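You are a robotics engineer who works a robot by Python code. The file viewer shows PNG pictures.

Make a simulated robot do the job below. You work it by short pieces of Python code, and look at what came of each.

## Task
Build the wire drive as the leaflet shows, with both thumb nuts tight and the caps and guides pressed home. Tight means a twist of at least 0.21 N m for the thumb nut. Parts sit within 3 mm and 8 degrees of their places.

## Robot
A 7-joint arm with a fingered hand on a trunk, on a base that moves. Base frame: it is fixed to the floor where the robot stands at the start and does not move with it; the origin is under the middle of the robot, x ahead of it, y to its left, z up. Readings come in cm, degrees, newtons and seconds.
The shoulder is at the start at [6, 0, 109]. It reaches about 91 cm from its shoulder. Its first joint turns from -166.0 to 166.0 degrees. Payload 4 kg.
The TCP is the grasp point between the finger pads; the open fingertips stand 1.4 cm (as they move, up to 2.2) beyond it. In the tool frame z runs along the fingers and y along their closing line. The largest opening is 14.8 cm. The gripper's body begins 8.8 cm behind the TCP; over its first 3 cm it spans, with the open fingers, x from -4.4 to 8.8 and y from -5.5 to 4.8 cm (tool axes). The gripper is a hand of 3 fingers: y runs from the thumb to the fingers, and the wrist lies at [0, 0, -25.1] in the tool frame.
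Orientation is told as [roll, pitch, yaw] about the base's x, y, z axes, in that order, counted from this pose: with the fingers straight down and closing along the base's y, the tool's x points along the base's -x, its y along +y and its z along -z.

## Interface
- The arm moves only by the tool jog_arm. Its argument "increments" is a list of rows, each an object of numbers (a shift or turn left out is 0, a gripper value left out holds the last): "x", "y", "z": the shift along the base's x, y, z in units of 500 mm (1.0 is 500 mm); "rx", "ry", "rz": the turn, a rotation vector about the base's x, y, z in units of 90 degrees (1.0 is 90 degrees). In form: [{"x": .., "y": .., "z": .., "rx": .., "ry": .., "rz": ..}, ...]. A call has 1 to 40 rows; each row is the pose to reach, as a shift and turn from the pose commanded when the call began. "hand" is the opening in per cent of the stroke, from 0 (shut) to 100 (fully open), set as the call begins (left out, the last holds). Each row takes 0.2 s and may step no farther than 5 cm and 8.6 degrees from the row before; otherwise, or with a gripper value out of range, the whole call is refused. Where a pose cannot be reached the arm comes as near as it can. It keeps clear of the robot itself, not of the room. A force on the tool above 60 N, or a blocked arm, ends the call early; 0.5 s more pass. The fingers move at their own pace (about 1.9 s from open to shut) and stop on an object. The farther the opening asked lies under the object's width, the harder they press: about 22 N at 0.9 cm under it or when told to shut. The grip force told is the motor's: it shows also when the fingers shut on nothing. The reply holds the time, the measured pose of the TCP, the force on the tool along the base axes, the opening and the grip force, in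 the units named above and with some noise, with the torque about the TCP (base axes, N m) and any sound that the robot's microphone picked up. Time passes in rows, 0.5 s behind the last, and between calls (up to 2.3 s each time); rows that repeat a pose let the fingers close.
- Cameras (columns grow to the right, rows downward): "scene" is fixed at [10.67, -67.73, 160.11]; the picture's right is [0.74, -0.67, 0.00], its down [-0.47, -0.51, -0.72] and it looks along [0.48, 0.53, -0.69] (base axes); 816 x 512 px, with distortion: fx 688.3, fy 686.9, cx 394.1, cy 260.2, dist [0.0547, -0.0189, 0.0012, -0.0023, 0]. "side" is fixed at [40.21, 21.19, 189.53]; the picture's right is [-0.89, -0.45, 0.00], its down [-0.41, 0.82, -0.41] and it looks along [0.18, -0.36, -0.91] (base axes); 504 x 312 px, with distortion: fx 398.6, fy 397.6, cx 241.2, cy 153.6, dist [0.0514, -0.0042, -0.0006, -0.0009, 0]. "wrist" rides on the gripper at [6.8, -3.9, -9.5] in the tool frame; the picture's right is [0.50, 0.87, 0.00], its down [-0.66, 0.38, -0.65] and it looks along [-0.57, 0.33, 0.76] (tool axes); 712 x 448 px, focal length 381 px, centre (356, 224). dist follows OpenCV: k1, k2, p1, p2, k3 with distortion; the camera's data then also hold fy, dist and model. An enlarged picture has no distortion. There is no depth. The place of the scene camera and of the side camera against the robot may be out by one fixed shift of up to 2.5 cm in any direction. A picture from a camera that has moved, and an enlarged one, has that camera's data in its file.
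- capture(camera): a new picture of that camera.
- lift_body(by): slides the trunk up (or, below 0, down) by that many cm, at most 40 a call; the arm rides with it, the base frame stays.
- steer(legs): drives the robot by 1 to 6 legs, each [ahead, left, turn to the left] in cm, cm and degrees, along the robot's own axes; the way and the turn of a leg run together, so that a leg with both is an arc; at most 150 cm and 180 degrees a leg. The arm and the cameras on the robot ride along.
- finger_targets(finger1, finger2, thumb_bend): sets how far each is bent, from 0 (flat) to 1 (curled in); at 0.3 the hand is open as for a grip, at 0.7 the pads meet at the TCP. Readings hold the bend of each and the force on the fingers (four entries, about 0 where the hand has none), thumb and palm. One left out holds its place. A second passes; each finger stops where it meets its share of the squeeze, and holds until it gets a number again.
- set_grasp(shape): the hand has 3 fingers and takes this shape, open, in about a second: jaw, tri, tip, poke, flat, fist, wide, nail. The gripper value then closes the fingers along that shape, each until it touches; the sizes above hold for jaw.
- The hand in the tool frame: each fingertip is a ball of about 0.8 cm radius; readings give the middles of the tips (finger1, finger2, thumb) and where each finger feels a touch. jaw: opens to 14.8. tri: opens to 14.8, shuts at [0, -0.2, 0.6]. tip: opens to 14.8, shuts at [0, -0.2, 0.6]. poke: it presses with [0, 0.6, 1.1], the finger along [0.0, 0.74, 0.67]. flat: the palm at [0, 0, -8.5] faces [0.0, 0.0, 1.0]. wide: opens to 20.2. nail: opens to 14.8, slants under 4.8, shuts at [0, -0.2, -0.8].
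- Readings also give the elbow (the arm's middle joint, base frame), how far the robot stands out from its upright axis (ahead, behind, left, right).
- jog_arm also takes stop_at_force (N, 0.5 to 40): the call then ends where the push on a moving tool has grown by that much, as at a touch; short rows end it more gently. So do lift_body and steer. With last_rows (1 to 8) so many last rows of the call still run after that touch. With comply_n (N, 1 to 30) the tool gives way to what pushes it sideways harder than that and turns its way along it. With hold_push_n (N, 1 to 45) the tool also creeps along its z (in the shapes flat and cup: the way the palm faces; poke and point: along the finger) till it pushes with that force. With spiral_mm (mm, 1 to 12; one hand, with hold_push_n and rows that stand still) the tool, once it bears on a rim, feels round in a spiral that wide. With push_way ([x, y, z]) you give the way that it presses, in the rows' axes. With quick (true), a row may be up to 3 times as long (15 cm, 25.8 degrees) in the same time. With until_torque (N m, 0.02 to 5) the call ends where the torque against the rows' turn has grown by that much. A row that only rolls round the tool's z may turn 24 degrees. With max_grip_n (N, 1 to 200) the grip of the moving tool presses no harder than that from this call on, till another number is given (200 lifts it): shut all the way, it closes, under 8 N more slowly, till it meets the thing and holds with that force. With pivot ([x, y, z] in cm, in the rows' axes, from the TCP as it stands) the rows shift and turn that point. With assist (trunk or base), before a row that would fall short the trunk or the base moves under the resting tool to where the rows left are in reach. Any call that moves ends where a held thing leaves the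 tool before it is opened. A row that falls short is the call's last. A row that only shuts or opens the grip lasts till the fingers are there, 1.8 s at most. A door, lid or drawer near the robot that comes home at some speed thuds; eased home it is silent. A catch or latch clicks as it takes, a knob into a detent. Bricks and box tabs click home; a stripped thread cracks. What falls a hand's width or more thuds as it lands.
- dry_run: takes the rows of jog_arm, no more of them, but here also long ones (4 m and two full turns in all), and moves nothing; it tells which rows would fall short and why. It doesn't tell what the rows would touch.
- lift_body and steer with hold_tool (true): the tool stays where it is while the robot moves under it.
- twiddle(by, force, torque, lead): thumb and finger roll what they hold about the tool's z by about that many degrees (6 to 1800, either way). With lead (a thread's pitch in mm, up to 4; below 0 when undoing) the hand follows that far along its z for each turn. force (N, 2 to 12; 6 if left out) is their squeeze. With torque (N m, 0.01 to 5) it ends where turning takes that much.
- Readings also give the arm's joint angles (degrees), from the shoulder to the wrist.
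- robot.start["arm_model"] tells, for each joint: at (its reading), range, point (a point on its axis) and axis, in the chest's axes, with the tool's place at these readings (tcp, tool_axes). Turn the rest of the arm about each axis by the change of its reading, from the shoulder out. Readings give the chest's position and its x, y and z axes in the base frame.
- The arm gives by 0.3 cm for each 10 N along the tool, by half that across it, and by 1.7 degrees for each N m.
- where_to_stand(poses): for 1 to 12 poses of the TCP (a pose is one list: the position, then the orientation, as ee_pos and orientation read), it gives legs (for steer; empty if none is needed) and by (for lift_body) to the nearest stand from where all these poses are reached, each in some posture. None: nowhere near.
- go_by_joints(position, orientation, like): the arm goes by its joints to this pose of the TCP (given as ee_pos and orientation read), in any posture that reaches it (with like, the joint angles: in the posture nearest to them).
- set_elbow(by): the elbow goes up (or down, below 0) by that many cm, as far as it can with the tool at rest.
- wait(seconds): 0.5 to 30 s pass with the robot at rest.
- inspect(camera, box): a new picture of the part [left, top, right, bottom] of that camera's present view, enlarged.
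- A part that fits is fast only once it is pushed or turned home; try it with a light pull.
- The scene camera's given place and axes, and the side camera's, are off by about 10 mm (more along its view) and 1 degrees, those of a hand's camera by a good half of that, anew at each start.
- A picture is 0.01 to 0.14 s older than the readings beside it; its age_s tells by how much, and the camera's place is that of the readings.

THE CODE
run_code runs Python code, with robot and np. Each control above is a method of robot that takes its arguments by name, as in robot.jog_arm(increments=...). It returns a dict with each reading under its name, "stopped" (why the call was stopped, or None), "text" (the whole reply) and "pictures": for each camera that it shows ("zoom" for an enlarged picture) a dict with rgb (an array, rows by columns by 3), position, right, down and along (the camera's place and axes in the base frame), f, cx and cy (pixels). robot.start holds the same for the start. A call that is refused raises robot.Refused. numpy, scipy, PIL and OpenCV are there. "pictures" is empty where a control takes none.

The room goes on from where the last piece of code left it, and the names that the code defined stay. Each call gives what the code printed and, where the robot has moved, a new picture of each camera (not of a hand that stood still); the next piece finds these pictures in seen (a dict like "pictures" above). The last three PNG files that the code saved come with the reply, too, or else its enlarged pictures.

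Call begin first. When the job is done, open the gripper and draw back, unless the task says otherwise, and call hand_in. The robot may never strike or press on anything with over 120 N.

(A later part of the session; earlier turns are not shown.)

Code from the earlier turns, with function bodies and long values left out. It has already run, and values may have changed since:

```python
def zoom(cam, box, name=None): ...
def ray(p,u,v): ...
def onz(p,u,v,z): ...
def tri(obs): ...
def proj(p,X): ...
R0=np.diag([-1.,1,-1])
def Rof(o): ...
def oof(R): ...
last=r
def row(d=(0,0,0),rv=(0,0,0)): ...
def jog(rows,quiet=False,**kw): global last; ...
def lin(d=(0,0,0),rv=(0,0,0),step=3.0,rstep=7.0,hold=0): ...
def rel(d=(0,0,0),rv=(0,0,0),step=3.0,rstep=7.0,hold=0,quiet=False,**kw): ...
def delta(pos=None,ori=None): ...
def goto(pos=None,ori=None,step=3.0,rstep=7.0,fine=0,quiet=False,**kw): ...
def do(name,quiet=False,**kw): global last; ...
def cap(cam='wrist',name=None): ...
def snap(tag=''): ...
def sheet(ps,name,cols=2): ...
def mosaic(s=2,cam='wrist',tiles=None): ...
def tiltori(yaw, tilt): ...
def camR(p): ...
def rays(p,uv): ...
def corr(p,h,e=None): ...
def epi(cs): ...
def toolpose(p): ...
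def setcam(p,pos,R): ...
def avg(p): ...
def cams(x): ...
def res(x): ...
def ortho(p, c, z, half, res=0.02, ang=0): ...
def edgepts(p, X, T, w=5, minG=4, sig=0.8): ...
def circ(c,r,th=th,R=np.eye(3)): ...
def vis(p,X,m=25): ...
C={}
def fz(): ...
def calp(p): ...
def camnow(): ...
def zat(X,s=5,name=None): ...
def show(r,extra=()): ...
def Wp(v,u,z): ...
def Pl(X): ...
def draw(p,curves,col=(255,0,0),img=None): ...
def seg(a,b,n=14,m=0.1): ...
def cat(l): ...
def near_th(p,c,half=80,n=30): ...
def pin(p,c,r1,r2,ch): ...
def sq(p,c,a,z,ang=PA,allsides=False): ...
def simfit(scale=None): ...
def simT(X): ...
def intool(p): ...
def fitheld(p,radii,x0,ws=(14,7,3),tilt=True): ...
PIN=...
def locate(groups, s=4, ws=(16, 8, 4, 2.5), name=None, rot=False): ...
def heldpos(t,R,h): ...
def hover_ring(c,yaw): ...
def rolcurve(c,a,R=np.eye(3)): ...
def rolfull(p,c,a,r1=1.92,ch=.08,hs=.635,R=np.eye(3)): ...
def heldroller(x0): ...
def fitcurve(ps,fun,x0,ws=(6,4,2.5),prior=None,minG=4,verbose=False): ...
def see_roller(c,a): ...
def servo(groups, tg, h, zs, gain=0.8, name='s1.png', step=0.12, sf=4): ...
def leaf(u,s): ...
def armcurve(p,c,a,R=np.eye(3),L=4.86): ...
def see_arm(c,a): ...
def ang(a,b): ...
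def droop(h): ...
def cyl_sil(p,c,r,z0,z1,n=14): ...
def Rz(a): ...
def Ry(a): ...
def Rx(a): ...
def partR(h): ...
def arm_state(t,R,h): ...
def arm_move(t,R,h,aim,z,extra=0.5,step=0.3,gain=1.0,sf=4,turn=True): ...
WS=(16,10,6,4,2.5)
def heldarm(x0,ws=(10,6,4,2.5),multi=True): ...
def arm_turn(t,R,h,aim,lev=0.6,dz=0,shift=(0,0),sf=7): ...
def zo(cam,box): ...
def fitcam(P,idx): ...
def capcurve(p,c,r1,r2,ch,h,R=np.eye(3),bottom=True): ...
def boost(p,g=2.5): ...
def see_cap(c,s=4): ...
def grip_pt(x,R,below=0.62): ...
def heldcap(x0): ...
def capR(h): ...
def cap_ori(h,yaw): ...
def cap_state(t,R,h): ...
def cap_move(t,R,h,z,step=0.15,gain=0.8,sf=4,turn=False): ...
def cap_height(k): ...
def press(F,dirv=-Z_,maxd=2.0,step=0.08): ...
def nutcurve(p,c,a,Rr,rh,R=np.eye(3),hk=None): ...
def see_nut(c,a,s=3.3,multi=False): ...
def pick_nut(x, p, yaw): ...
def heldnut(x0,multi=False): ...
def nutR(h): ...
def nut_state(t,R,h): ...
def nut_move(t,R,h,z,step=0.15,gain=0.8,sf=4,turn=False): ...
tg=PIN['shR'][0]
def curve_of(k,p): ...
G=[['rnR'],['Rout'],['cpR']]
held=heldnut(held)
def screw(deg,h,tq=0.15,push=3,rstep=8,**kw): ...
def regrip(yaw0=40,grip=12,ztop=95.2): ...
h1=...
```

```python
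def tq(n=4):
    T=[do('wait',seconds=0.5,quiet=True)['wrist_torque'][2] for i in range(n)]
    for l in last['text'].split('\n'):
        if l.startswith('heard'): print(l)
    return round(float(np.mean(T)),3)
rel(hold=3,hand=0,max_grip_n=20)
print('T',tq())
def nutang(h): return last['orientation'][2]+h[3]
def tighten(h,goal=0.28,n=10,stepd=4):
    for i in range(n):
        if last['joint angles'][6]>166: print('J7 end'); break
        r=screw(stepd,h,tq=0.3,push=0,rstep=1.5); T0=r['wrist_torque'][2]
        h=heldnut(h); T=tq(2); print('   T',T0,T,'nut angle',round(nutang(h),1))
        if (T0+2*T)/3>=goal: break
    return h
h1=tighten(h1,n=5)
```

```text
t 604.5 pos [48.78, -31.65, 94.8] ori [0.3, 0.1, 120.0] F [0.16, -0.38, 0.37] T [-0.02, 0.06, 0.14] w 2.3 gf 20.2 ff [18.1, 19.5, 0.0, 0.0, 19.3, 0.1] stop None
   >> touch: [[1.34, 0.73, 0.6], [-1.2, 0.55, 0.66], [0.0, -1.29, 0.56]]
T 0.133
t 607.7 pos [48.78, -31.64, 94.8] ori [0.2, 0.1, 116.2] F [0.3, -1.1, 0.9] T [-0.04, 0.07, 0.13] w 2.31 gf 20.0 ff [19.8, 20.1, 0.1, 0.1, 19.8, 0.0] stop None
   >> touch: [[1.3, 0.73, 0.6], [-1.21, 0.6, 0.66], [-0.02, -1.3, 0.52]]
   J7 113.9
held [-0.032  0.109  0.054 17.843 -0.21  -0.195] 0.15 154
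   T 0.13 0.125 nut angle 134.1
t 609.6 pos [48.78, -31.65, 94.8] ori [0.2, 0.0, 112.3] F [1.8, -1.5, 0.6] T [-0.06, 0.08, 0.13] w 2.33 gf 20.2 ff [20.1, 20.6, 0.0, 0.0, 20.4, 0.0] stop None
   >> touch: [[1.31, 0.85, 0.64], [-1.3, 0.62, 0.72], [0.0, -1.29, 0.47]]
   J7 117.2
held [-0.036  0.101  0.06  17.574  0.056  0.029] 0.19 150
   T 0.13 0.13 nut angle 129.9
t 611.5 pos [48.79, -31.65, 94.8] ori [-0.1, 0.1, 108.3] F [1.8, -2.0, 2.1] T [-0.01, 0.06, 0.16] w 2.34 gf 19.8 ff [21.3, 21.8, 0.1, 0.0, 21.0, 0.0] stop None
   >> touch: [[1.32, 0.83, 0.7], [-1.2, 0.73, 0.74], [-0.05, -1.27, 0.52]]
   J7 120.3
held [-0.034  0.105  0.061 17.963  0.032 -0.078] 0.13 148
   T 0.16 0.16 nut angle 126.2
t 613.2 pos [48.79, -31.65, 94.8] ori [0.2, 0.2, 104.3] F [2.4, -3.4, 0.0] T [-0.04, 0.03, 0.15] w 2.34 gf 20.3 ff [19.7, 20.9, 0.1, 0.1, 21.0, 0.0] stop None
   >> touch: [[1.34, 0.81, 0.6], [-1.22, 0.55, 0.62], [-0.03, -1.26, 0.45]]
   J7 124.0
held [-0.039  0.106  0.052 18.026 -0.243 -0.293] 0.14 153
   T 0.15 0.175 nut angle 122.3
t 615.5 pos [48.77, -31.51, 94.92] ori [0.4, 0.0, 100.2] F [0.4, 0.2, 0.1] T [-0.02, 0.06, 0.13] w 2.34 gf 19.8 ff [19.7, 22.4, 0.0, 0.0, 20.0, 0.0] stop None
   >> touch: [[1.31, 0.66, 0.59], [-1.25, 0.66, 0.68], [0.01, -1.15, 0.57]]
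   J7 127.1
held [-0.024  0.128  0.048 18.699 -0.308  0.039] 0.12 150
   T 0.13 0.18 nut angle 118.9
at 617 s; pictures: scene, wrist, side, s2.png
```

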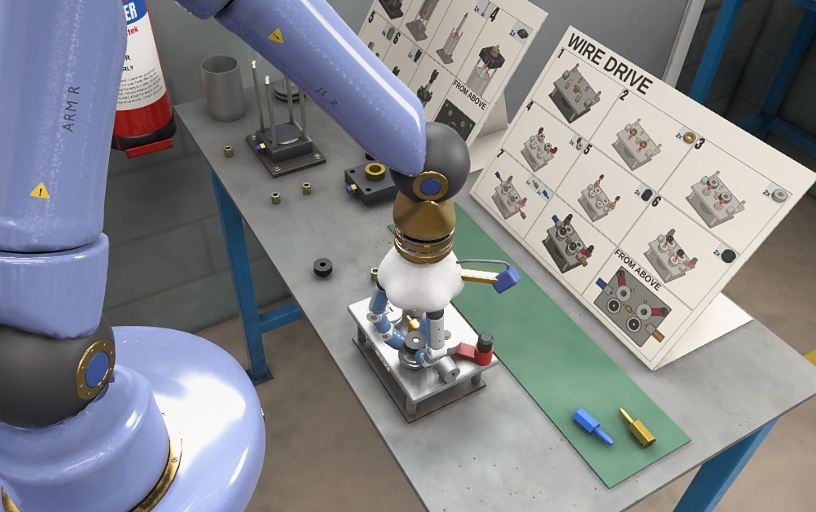

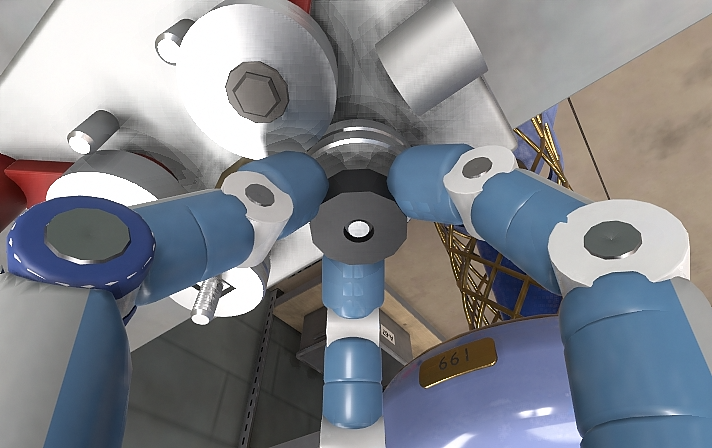

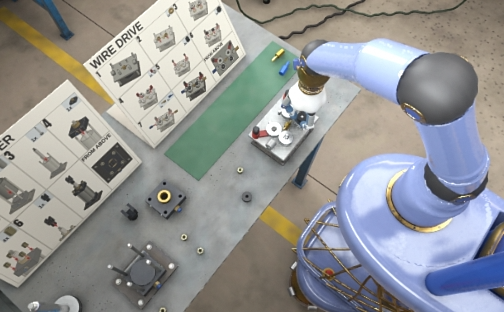

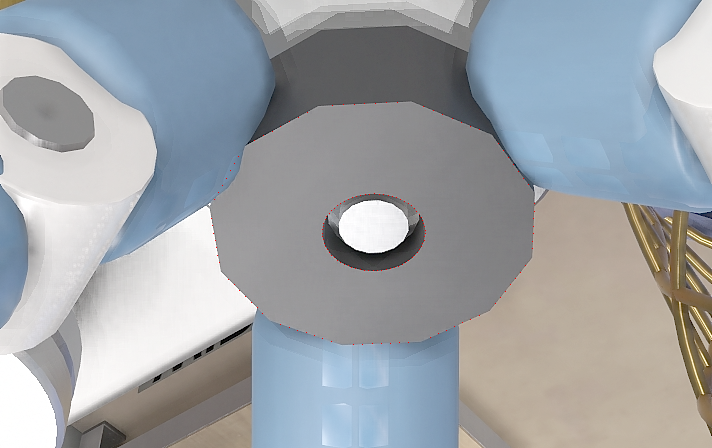

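```python
h1=tighten(h1,goal=0.285,n=9,stepd=5)
print('T',tq(8))
```

```text
t 617.6 pos [48.75, -31.48, 94.93] ori [0.1, -0.2, 95.4] F [1.7, -3.0, 0.2] T [-0.05, 0.1, 0.24] w 2.33 gf 19.9 ff [22.3, 20.3, 0.1, 0.0, 21.1, 0.0] stop None
   >> touch: [[1.42, 0.82, 0.6], [-1.19, 0.63, 0.7], [0.11, -1.27, 0.56]]
   J7 130.8
held [-0.073  0.109  0.047 22.527 -0.125  0.187] 0.16 154
   T 0.24 0.2 nut angle 117.6
t 619.8 pos [48.77, -31.52, 94.92] ori [0.4, -0.1, 90.3] F [2.0, 0.3, 3.5] T [0.07, 0.05, 0.24] w 2.33 gf 19.5 ff [20.3, 24.2, 0.0, 0.1, 21.2, 0.0] stop None
   >> touch: [[1.23, 0.63, 0.63], [-1.26, 0.69, 0.77], [0.01, -1.27, 0.47]]
   J7 135.2
held [-0.035  0.12   0.043 20.178 -0.397  0.003] 0.21 155
   T 0.24 0.225 nut angle 110.5
t 621.9 pos [48.78, -31.54, 94.91] ori [0.3, 0.0, 85.5] F [2.0, 1.2, 3.0] T [0.01, 0.05, 0.21] w 2.36 gf 20.5 ff [20.6, 24.0, 0.0, 0.0, 21.7, 0.0] stop None
   >> touch: [[1.29, 0.84, 0.69], [-1.29, 0.69, 0.66], [0.04, -1.36, 0.48]]
   J7 139.2
held [-0.02   0.121  0.051 20.049 -0.308 -0.07 ] 0.19 153
   T 0.21 0.24 nut angle 105.5
t 624.0 pos [48.79, -31.55, 94.93] ori [0.0, 0.2, 80.4] F [0.9, -1.5, 3.2] T [0.09, 0.07, 0.29] w 2.32 gf 19.5 ff [18.5, 24.5, 0.0, 0.0, 20.4, 0.0] stop None
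   >> touch: [[1.28, 0.82, 0.57], [-1.36, 0.6, 0.83], [-0.07, -1.3, 0.53]]
   J7 143.4
held [-0.027  0.121  0.04  19.631 -0.09  -0.239] 0.17 152
   T 0.29 0.24 nut angle 100.0
t 626.0 pos [48.79, -31.54, 94.92] ori [0.3, 0.3, 75.2] F [1.1, -1.0, 4.1] T [0.04, 0.08, 0.26] w 2.32 gf 19.5 ff [20.6, 23.8, 0.1, 0.0, 21.4, 0.0] stop None
   >> touch: [[1.34, 0.82, 0.64], [-1.37, 0.6, 0.78], [0.06, -1.25, 0.53]]
   J7 147.6
held [-0.039  0.123  0.045 20.969 -0.182 -0.314] 0.17 154
   T 0.26 0.285 nut angle 96.1
t 628.1 pos [48.8, -31.55, 94.92] ori [0.1, 0.3, 70.7] F [0.8, -0.7, 4.2] T [0.04, 0.07, 0.29] w 2.32 gf 20.1 ff [21.4, 23.6, 0.0, 0.1, 21.4, 0.0] stop None
   >> touch: [[1.29, 0.78, 0.75], [-1.23, 0.54, 0.68], [0.1, -1.26, 0.52]]
   J7 151.4
held [-0.044  0.121  0.048 21.841 -0.076 -0.244] 0.06 152
   T 0.29 0.305 nut angle 92.4
T 0.304
at 633 s; pictures: scene, wrist, side, s2.png
```

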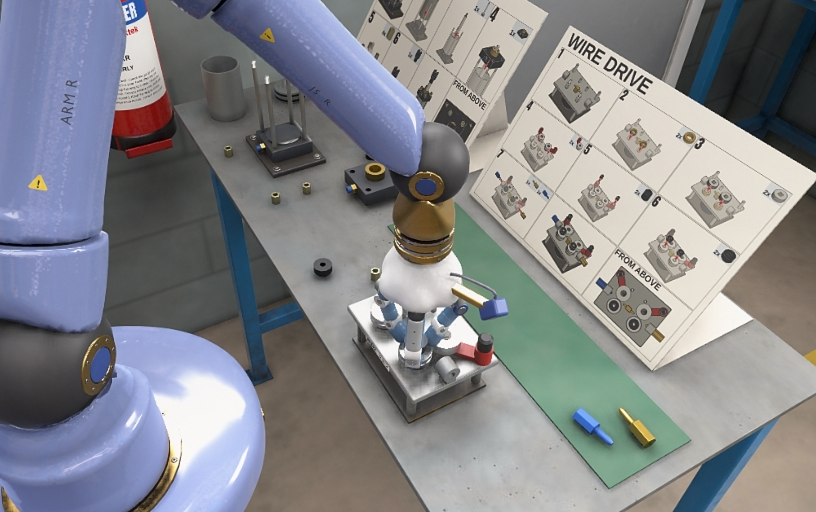

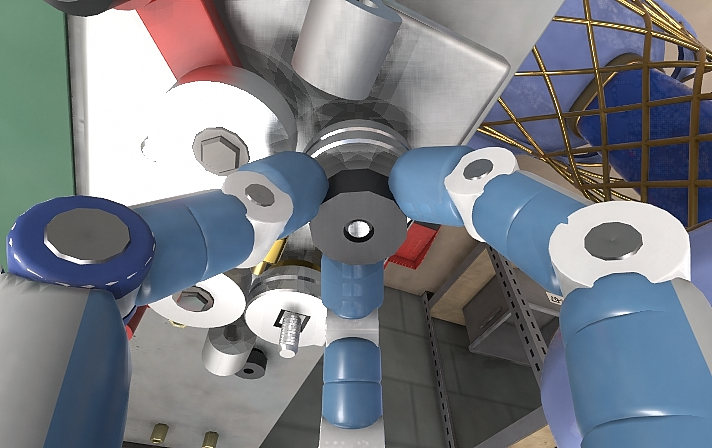

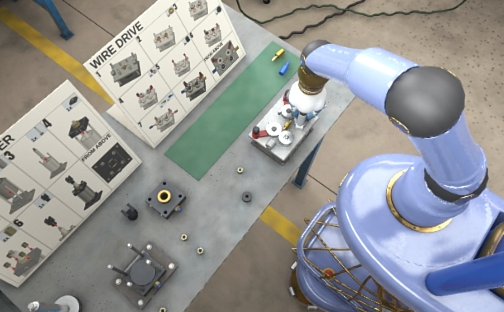

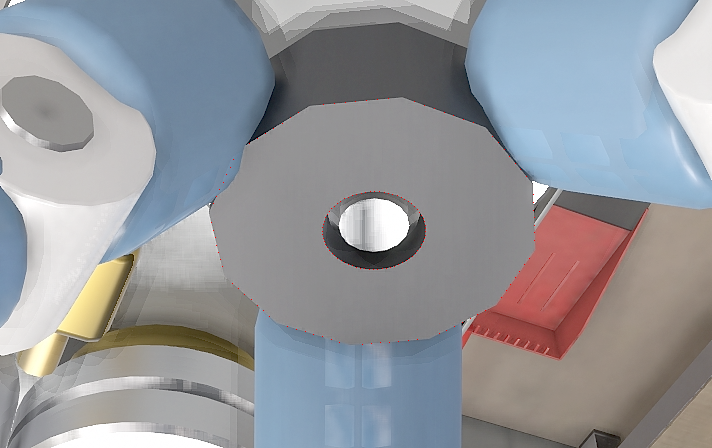

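```python
rel(hold=5,hand=27)
rel([0,0,7],step=1,stop_at_force=4)
c=C['nutA']
goto(Wp(0,3,103),[0,0,-170],hand=29,quiet=True); print(last['joint angles'][6])
goto([c[0],c[1],101],[0,0,-60],quiet=True); print(last['joint angles'][6])
goto([c[0],c[1],90],[0,0,-60],step=1.2,stop_at_force=3)
x,p=see_nut(c,0,multi=True)
pick_nut(x,p,-60)
held=heldnut([0,0,0,15,0,0])
```

```text
t 636.1 pos [48.67, -31.66, 94.94] ori [-0.1, 0.2, 70.5] F [-0.44, 0.02, 1.95] T [0.0, -0.13, -0.02] w 3.98 gf 0.0 ff [0.0, 0.1, 0.0, 0.1, 4.1, 0.0] stop None
   >> touch: [-, -, [-0.06, -3.07, 1.49]]
t 639.3 pos [48.79, -31.72, 101.67] ori [0.0, 0.2, 70.1] F [0.7, -0.6, -0.4] T [-0.02, 0.01, 0.0] w 4.16 gf 0.0 ff [0.1, 0.1, 0.1, 0.1, 0.0, 0.1] stop None
67.1
-15.4
t 651.8 pos [52.96, -7.52, 89.75] ori [0.3, 0.0, -60.3] F [-0.4, -0.5, -0.6] T [0.03, -0.03, -0.03] w 4.36 gf 0.1 ff [0.0, 0.0, 0.0, 0.1, 0.1, 0.1] stop None
nut [53.244 -7.565 86.444 10.915] 0.05 155 [52.9   -7.586 89.752]
yaw -64.08514208557071
t 653.4 pos [53.26, -7.47, 87.5] ori [0.0, 0.3, -63.7] F [-1.3, -0.4, 0.1] T [0.0, -0.03, -0.01] w 4.36 gf 0.0 ff [0.1, 0.0, 0.1, 0.1, 0.0, 0.1] stop None
nut [53.288 -7.513 86.548 10.827] 0.23 155 [53.263 -7.474 87.501]
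[ 0.025 -0.039 -0.952]
t 655.2 pos [53.36, -7.47, 86.65] ori [0.0, 0.3, -63.7] F [-0.8, 0.8, -0.2] T [-0.02, 0.01, 0.05] w 4.36 gf 0.1 ff [0.1, 0.0, 0.0, 0.0, 0.0, 0.0] stop None
nut [53.244 -7.567 86.516 10.931] 0.02 152 [53.325 -7.529 86.704]
[-0.081 -0.037 -0.187]
t 658.6 pos [53.37, -7.47, 86.63] ori [0.0, 0.3, -63.7] F [0.0, 0.04, 0.03] T [0.0, -0.01, 0.0] w 2.47 gf 6.3 ff [5.6, 5.1, 0.0, 0.0, 5.4, 0.1] stop None
   >> touch: [[1.12, 0.7, 0.57], [-1.21, 0.59, 0.53], [0.01, -1.36, 0.49]]
[[1.64, 1.05, 0.55], [-1.69, 0.85, 0.51], [0.05, -1.94, 0.65]]
t 659.8 pos [53.31, -7.4, 88.69] ori [0.0, 0.3, -63.7] F [-0.2, -0.2, 0.6] T [-0.01, -0.01, 0.01] w 2.4 gf 7.4 ff [6.0, 5.4, 0.1, 0.1, 6.5, 0.0] stop None
   >> touch: [[1.23, 0.65, 0.57], [-1.16, 0.75, 0.63], [0.06, -1.37, 0.56]]
held [ 0.034  0.004 -0.105 14.415 -0.111 -0.485] 0.2 154
at 660 s; pictures: scene, wrist, side, s1.png, s2.png
```

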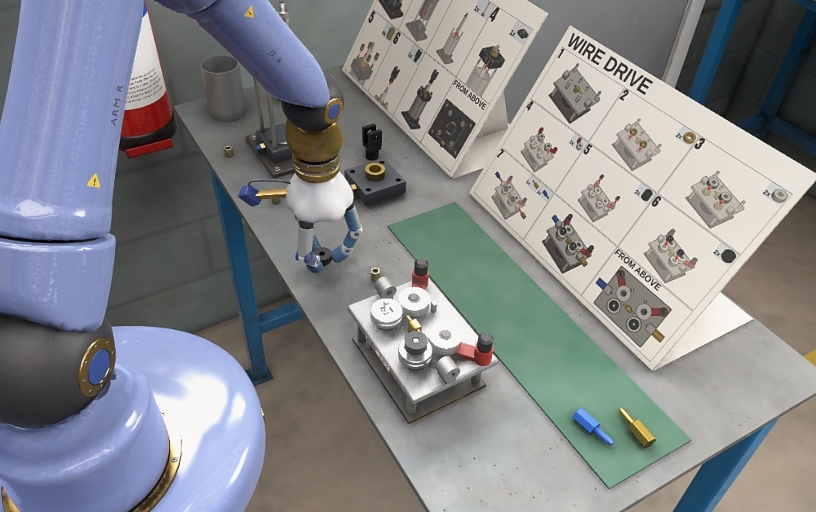

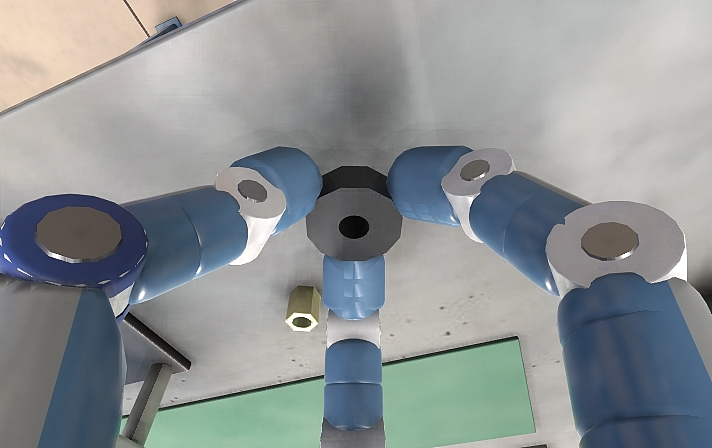

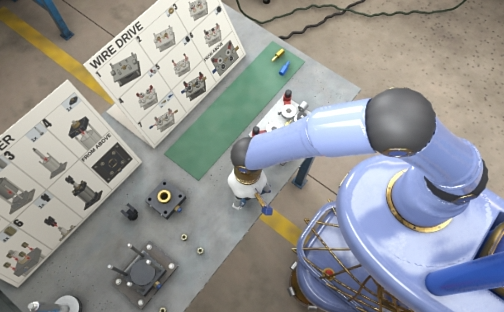

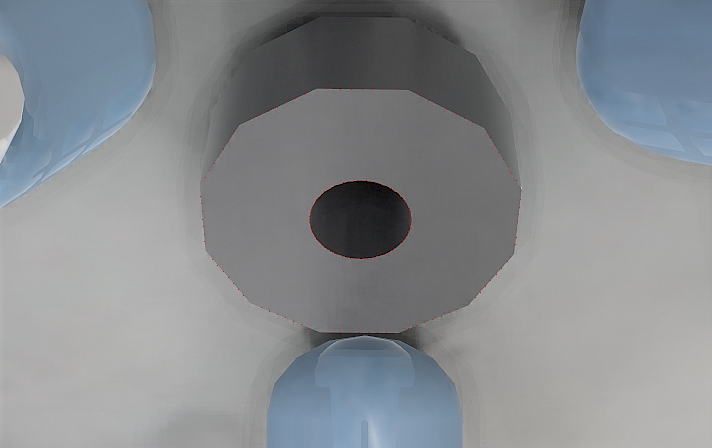

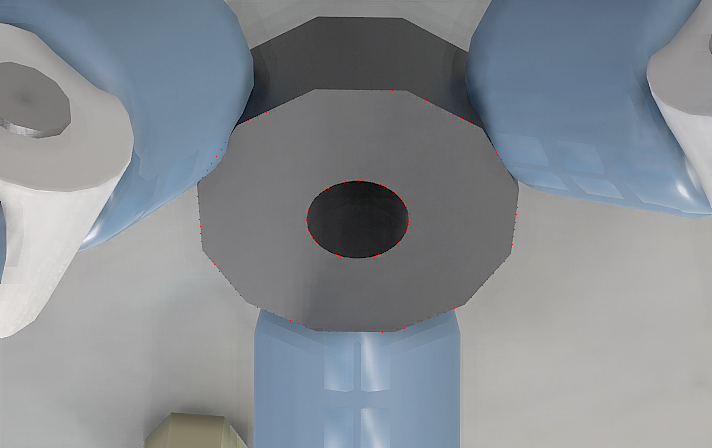

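```python
rel([0,0,12],step=2,quiet=True,stop_at_force=5)
tg=PIN['shL'][0]
goto([tg[0],tg[1],101],[0,0,45],quiet=True)
goto([tg[0],tg[1],98.3],[0,0,45],step=0.6,stop_at_force=3); print(last['joint angles'])
held=heldnut(held)
t,R=locate([['shL'],['rnL'],['whL'],['Lin']],ws=WS,name='s1.png',s=3.3)
_=nut_state(t,R,held)
```

```text
t 670.3 pos [49.99, -24.74, 98.44] ori [-0.3, 0.0, 45.1] F [0.4, -0.3, -0.7] T [0.06, -0.01, 0.03] w 2.51 gf 9.0 ff [8.2, 7.3, 0.1, 0.0, 8.4, 0.0] stop None
   >> touch: [[1.15, 0.55, 0.48], [-1.12, 0.62, 0.43], [0.0, -1.46, 0.47]]
[-19.8, 12.2, -12.0, 124.5, 3.5, 43.4, -141.6]
held [ 0.054 -0.045 -0.082 14.989  0.65  -0.402] 0.19 151
plate offset [-0.06  -0.022  0.003] res 0.5 151 of 334 true tcp [ 50.006 -24.778  98.409]
   mouth off [ 0.114 -0.064] z 96.71 | tilt [-0.017 -0.586]
at 670 s; pictures: scene, wrist, side, s2.png, s1.png
```

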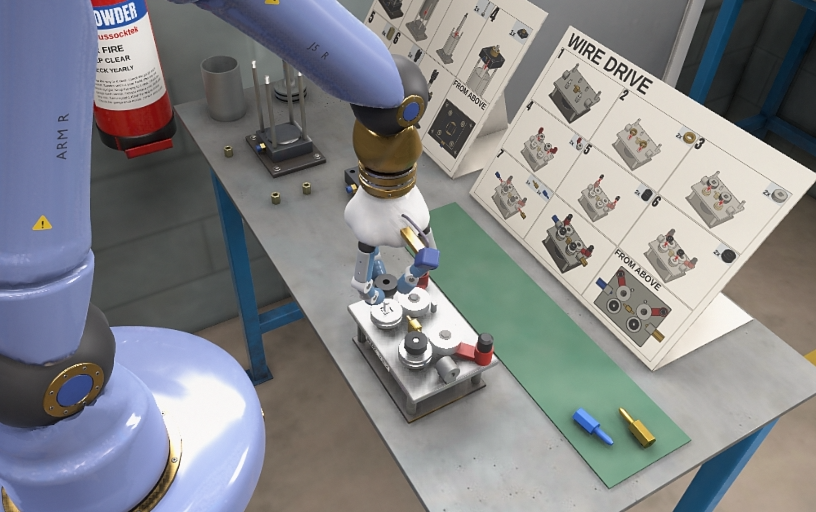

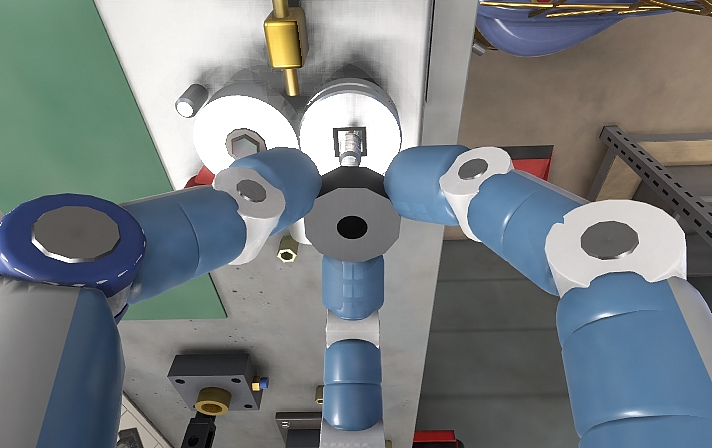

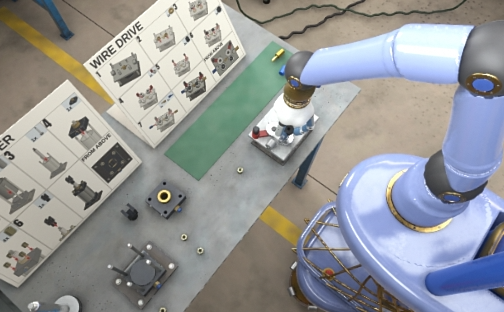

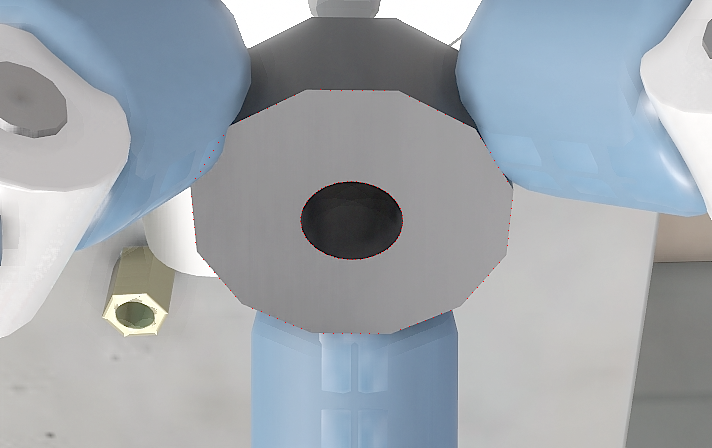

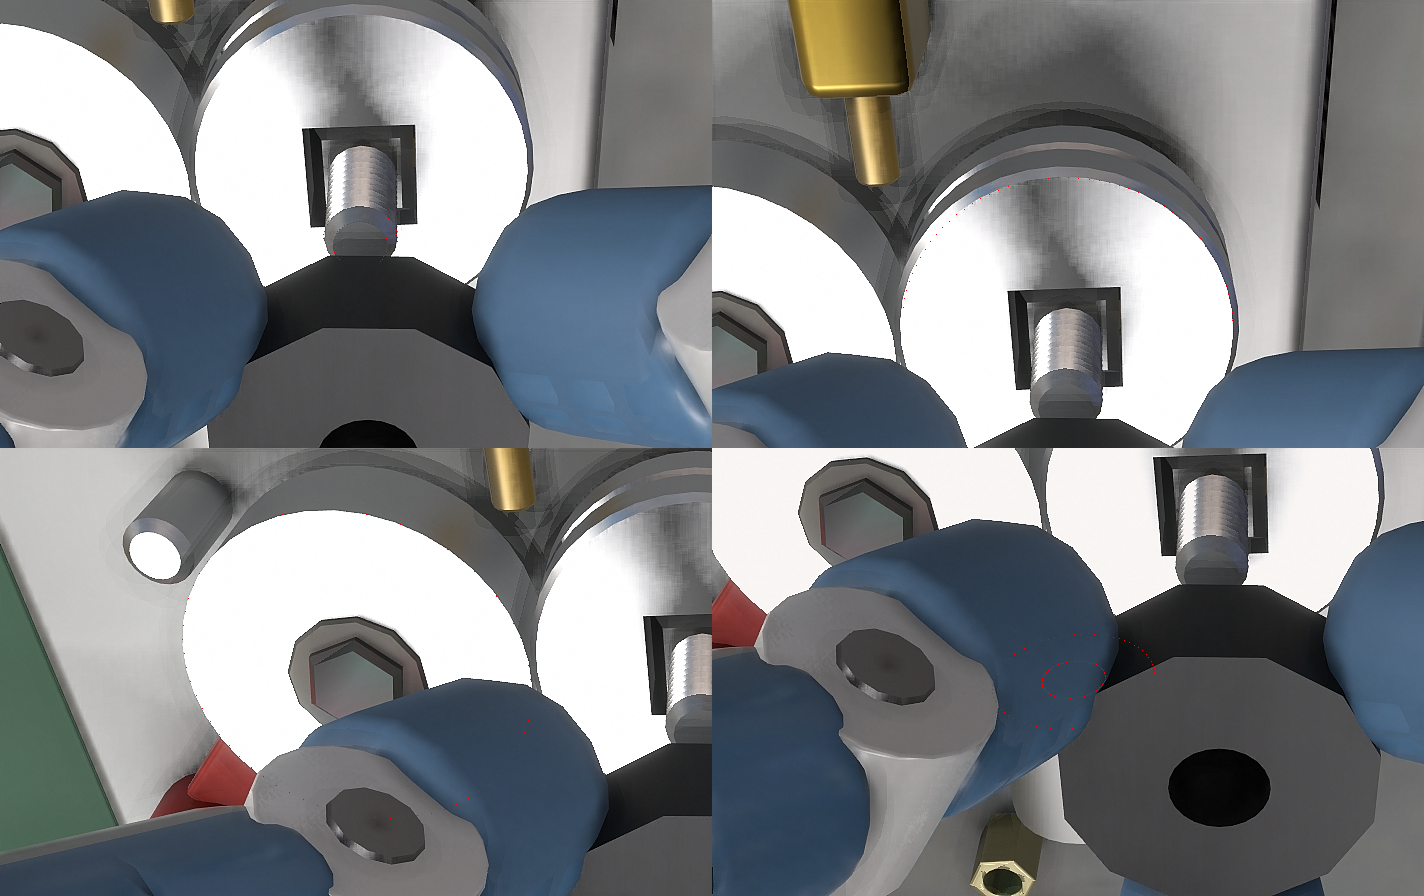

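```python
G=[['rnL'],['whL'],['stL']]
nut_move(t,R,held,95.7,step=0.2)
t,R=locate(G,ws=WS,s=3.3); nut_move(t,R,held,95.3,step=0.1,gain=0.6)
t,R=locate(G,ws=WS,s=3.3); nut_move(t,R,held,95.0,step=0.1,gain=0.5)
held=heldnut(held); t,R=locate(G,ws=WS,s=3.3); Rp,bot=nut_state(t,R,held); d=tg-bot
if np.linalg.norm(d[:2])<0.12:
    rel([.5*d[0],.5*d[1],-1.7],step=0.05,stop_at_force=3.5)
    held=heldnut(held); t,R=locate(G,ws=WS,s=3.3,name='s1.png'); Rp,bot=nut_state(t,R,held)
    if bot[2]<93.9:
        r=screw(290,held,push=3,tq=0.13,rstep=7.3); h1=heldnut(held)
```

```text
mouth off [ 0.114 -0.064] z 96.71 | tilt [-0.017 -0.586]
plate offset [-0.017 -0.037  0.017] res 0.66 147 of 190 true tcp [ 50.094 -24.784  97.324]
   mouth off [ 0.027 -0.058] z 95.62 | tilt [ 0.017 -0.588]
plate offset [ 0.081 -0.018  0.064] res 0.61 139 of 190 true tcp [ 50.147 -24.85   96.957]
   mouth off [-0.027  0.009] z 95.25 | tilt [-0.024 -0.571]
held [ 0.077  0.013 -0.099 13.929 -0.154 -0.433] 0.21 156
plate offset [ 0.038  0.072 -0.003] res 0.57 143 of 190 true tcp [ 50.154 -24.854  96.831]
   mouth off [-0.025 -0.031] z 95.11 | tilt [-0.565 -0.085]
t 680.9 pos [50.18, -24.82, 95.43] ori [-0.3, -0.1, 45.1] F [0.7, 1.0, 1.8] T [0.01, 0.0, 0.01] w 2.38 gf 8.9 ff [7.5, 7.4, 0.0, 0.1, 8.5, 0.0] stop stopped in row 31: the force on the tool changed by as much as was asked; the commanded pose now lies on the row's line, as far along as the tool got
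   >> touch: [[1.11, 0.73, 0.45], [-1.2, 0.75, 0.57], [-0.02, -1.37, 0.58]]
   >> stopped in row 31: the force on the tool changed by as much as was asked; the commanded pose now lies on the row's line, as far along as the tool got
held [ 0.094 -0.02  -0.089 15.043  0.122 -0.069] 0.18 150
plate offset [ 0.009 -0.034  0.015] res 0.51 124 of 190 true tcp [ 50.125 -24.827  95.416]
   mouth off [-0.021 -0.045] z 93.71 | tilt [-0.205 -0.039]
t 689.4 pos [50.09, -24.82, 95.26] ori [-0.4, -0.2, 114.9] F [1.2, 1.6, 2.1] T [0.02, 0.02, 0.05] w 2.46 gf 8.6 ff [6.5, 8.1, 0.1, 0.0, 8.2, 0.1] stop None
   >> touch: [[1.06, 0.62, 0.44], [-1.16, 0.68, 0.48], [0.01, -1.33, 0.49]]
   J7 110.7
held [ 0.068 -0.062 -0.021 16.149  0.321  0.062] 0.23 154
at 689 s; pictures: scene, wrist, side, s1.png, s2.png
```

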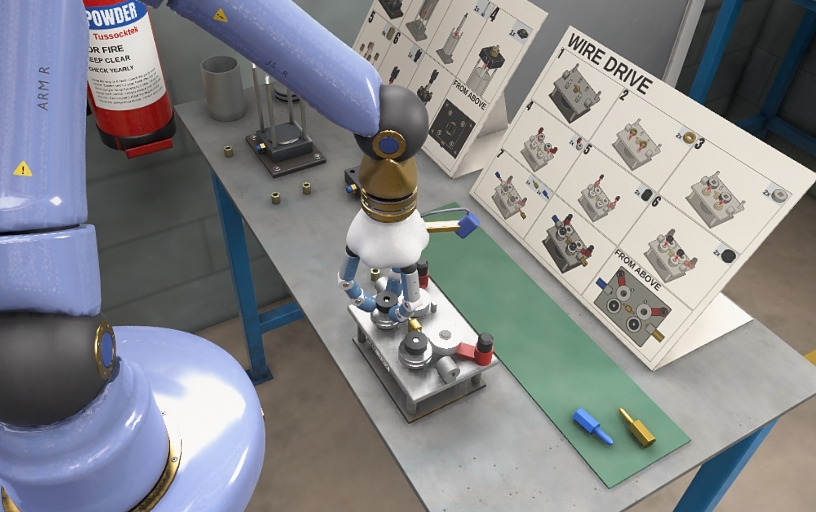

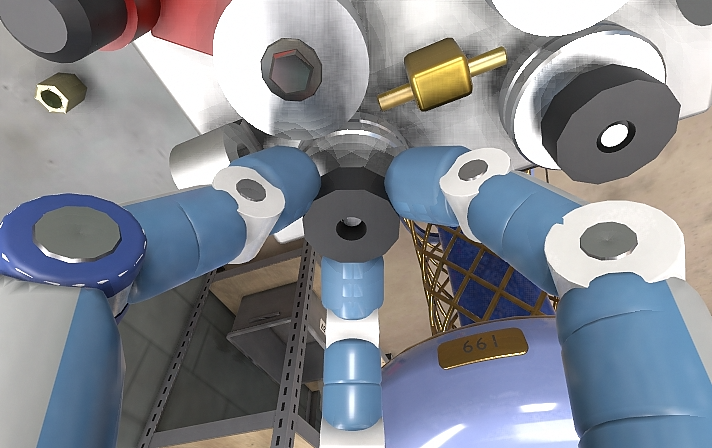

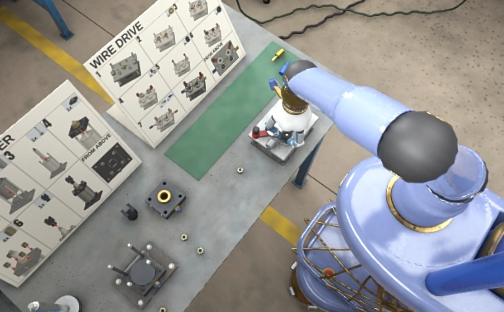

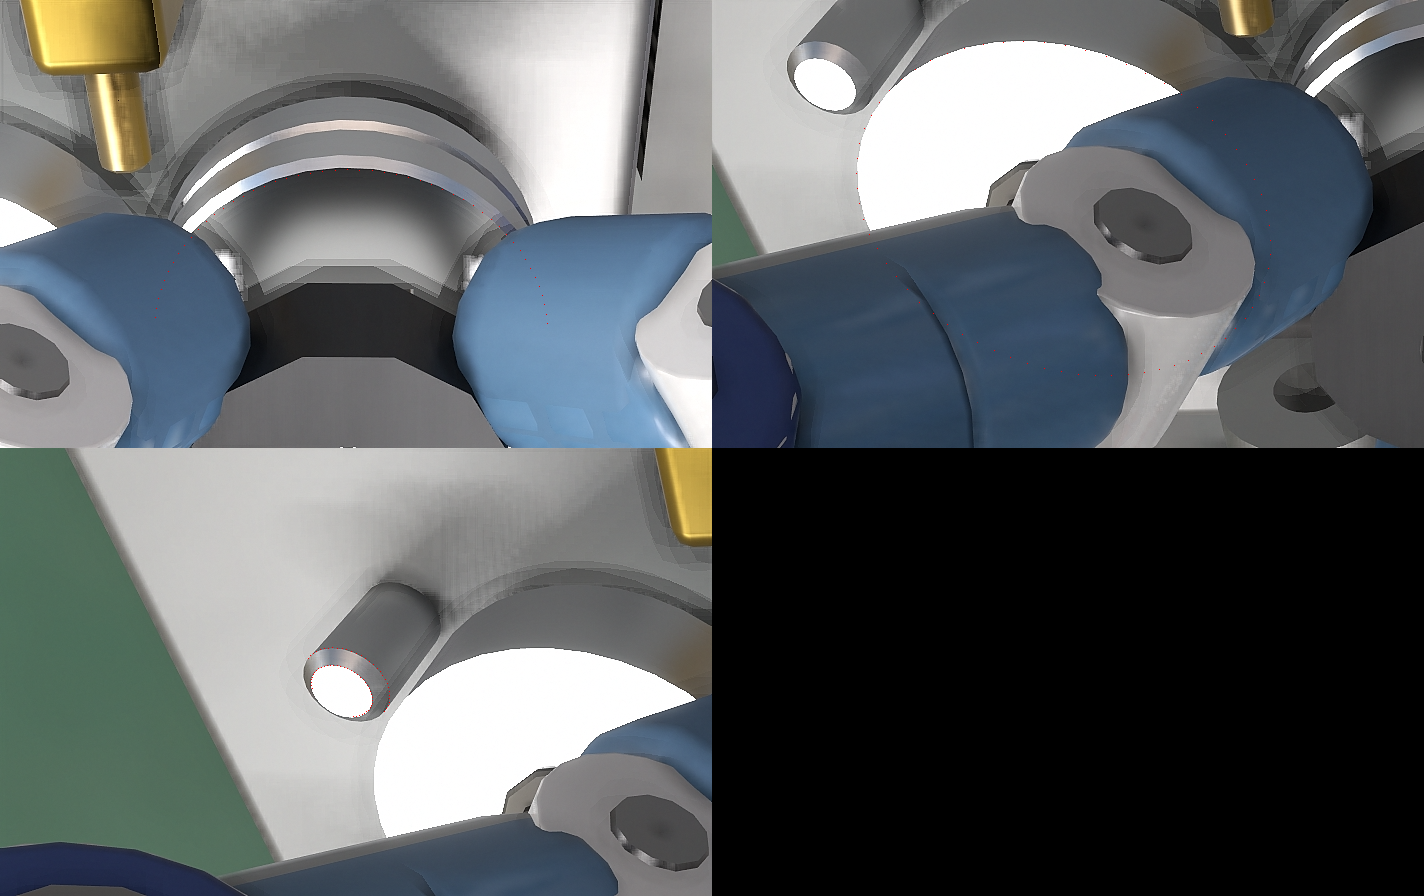

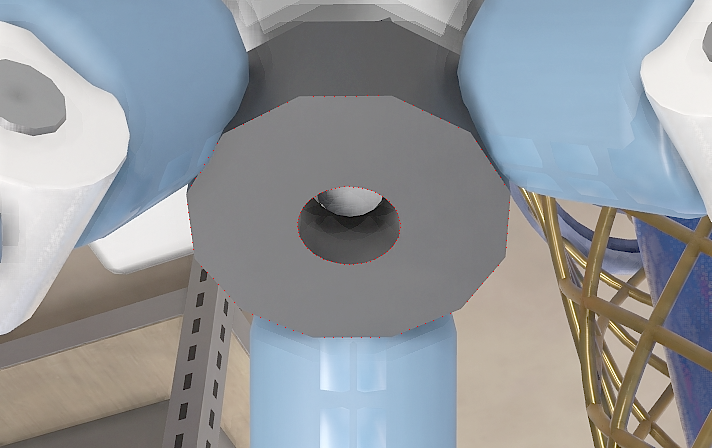

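```python
def regrip(yaw0=45,grip=12,ztop=95.2,dz=0.25,opened=False):
    if not opened:
        rel(hold=4,hand=24,quiet=True)
        rel([0,0,0.8],step=0.4,quiet=True,hand=26)
    y=last['orientation'][2]; back=(yaw0-y)%360
    d=np.r_[tg[:2]-np.array(last['ee_pos'][:2]),0]
    if not opened:
        n=int(np.ceil(back/8.4))
        r=jog([row(d*(i+1)/n,(0,0,back*(i+1)/n)) for i in range(n)],quiet=True); assert not r['stopped']
    x,p=see_nut(np.r_[tg[:2],ztop],0,multi=True); y=last['orientation'][2]
    yaw=y+((x[3]+15-(y+30))+15)%30-15
    d=x[:3]-p['t']; _,rv=delta(None,[0,0,yaw])
    rel(d+[0,0,0.35+dz],rv,step=0.2,rstep=3,hold=1,stop_at_force=3,quiet=True)
    x,p=see_nut(x,x[3]); d=x[:3]-p['t']
    rel(d*[.7,.7,1]+[0,0,dz],step=0.1,hold=1,stop_at_force=3,quiet=True)
    r=rel(hold=6,hand=0,max_grip_n=grip,quiet=True)
    return heldnut([0,0,-dz+0.05,15,0,0]),x
def screw(deg,h,tq=0.15,push=0,rstep=8,**kw):
    R=Rof(last['orientation']); pv=R@R0@np.r_[h[:2],0]
    n=int(np.ceil(abs(deg)/rstep))
    rows=[row((0,0,0 if push else -0.125*deg/360*(i+1)/n),(0,0,-deg*(i+1)/n)) for i in range(n)]
    a=dict(pivot=[float(v) for v in pv],until_torque=tq,**kw)
    if push: a['hold_push_n']=push
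    r=jog(rows,**a); print('   J7',r['joint angles'][6]); return r
for i in range(4):
    h1,x=regrip(ztop=95.25-0.09*i,grip=14)
    t,R=locate(G,ws=WS,s=3.3); print('nut top',heldpos(t,R,h1)[2])
    r=screw(290,h1,tq=0.13,rstep=7.3); h1=heldnut(h1)
    if r['stopped'] or r['wrist_torque'][2]>0.1: break
```

```text
nut [ 50.177 -24.669  95.309  11.159] 0.05 147 [ 50.223 -24.818  95.991]
nut [ 50.157 -24.781  95.294  11.34 ] 0.06 146 [ 50.2   -24.779  95.967]
held [ 0.028  0.086 -0.2   15.221 -0.21   0.353] 0.22 138
plate offset [-0.05   0.101  0.023] res 0.57 130 of 190 true tcp [ 50.218 -24.88   95.501]
nut top 95.30073805235861
t 712.8 pos [50.29, -24.72, 95.36] ori [0.0, -0.1, 126.0] F [0.0, -1.1, -0.5] T [-0.03, 0.0, 0.0] w 2.36 gf 9.6 ff [9.4, 9.0, 0.0, 0.1, 9.0, 0.1] stop None
   >> touch: [[1.16, 0.75, 0.6], [-1.18, 0.69, 0.47], [0.0, -1.33, 0.45]]
   J7 101.4
held [ 0.038  0.118 -0.227 16.803  0.14   0.048] 0.21 138
nut [ 50.142 -24.681  95.222  -6.954] 0.08 149 [ 49.988 -24.666  96.297]
nut [ 50.164 -24.851  95.244  -7.006] 0.22 148 [ 50.094 -24.832  95.804]
held [ 0.097  0.056 -0.141 15.226  0.056  0.157] 0.23 141
plate offset [-0.003 -0.049  0.02 ] res 0.4 121 of 190 true tcp [ 50.168 -24.885  95.284]
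nut top 95.14265841464413
t 735.9 pos [50.27, -24.73, 95.17] ori [-0.1, 0.0, 107.4] F [-3.9, 1.2, -0.1] T [0.01, 0.05, 0.01] w 2.38 gf 14.0 ff [12.1, 13.8, 0.0, 0.0, 11.0, 0.0] stop None
   >> touch: [[1.13, 0.68, 0.51], [-1.27, 0.79, 0.45], [-0.04, -1.23, 0.46]]
   J7 114.3
held [ 0.129  0.133 -0.175 16.68   0.041 -0.036] 0.17 141
nut [ 50.225 -24.879  95.051  32.858] 0.15 143 [ 50.13  -25.045  96.104]
nut [ 50.172 -24.833  95.159  33.22 ] 0.19 146 [ 50.234 -24.86   95.775]
held [ 0.017  0.015 -0.136 15.705 -0.237 -0.076] 0.13 143
plate offset [-0.05  -0.032  0.026] res 0.52 124 of 190 true tcp [ 50.204 -24.8    95.173]
nut top 95.0370763831244
t 760.2 pos [50.15, -24.66, 95.11] ori [0.3, 0.2, 117.3] F [0.1, -3.6, 0.9] T [-0.01, 0.03, 0.04] w 2.56 gf 14.2 ff [13.4, 11.4, 0.0, 0.0, 11.4, 0.0] stop None
   >> touch: [[1.19, 0.65, 0.59], [-1.13, 0.68, 0.52], [0.0, -1.32, 0.55]]
   J7 104.8
held [-0.     0.039 -0.171 17.568 -0.189 -0.242] 0.16 142
nut [ 50.166 -24.715  94.982  14.855] 0.14 146 [ 50.247 -24.984  96.   ]
nut [ 50.237 -24.776  94.95   14.99 ] 0.2 150 [ 50.395 -24.713  95.516]
held [ 0.015  0.082 -0.243 15.008  0.103 -0.154] 0.18 135
plate offset [ 0.096 -0.008  0.023] res 0.6 129 of 190 true tcp [ 50.22  -24.859  95.239]
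nut top 94.99575040735469
t 783.6 pos [50.32, -24.84, 95.17] ori [-0.3, 0.3, 129.8] F [2.0, -0.7, -1.1] T [-0.02, -0.04, 0.05] w 2.35 gf 14.0 ff [12.8, 11.5, 0.0, 0.0, 12.9, 0.1] stop None
   >> touch: [[1.28, 0.72, 0.47], [-1.09, 0.65, 0.51], [0.01, -1.3, 0.45]]
   J7 92.7
held [-0.03   0.074 -0.277 18.481  0.202 -0.501] 0.19 135
at 784 s; pictures: scene, wrist, side, s1.png, s2.png
```

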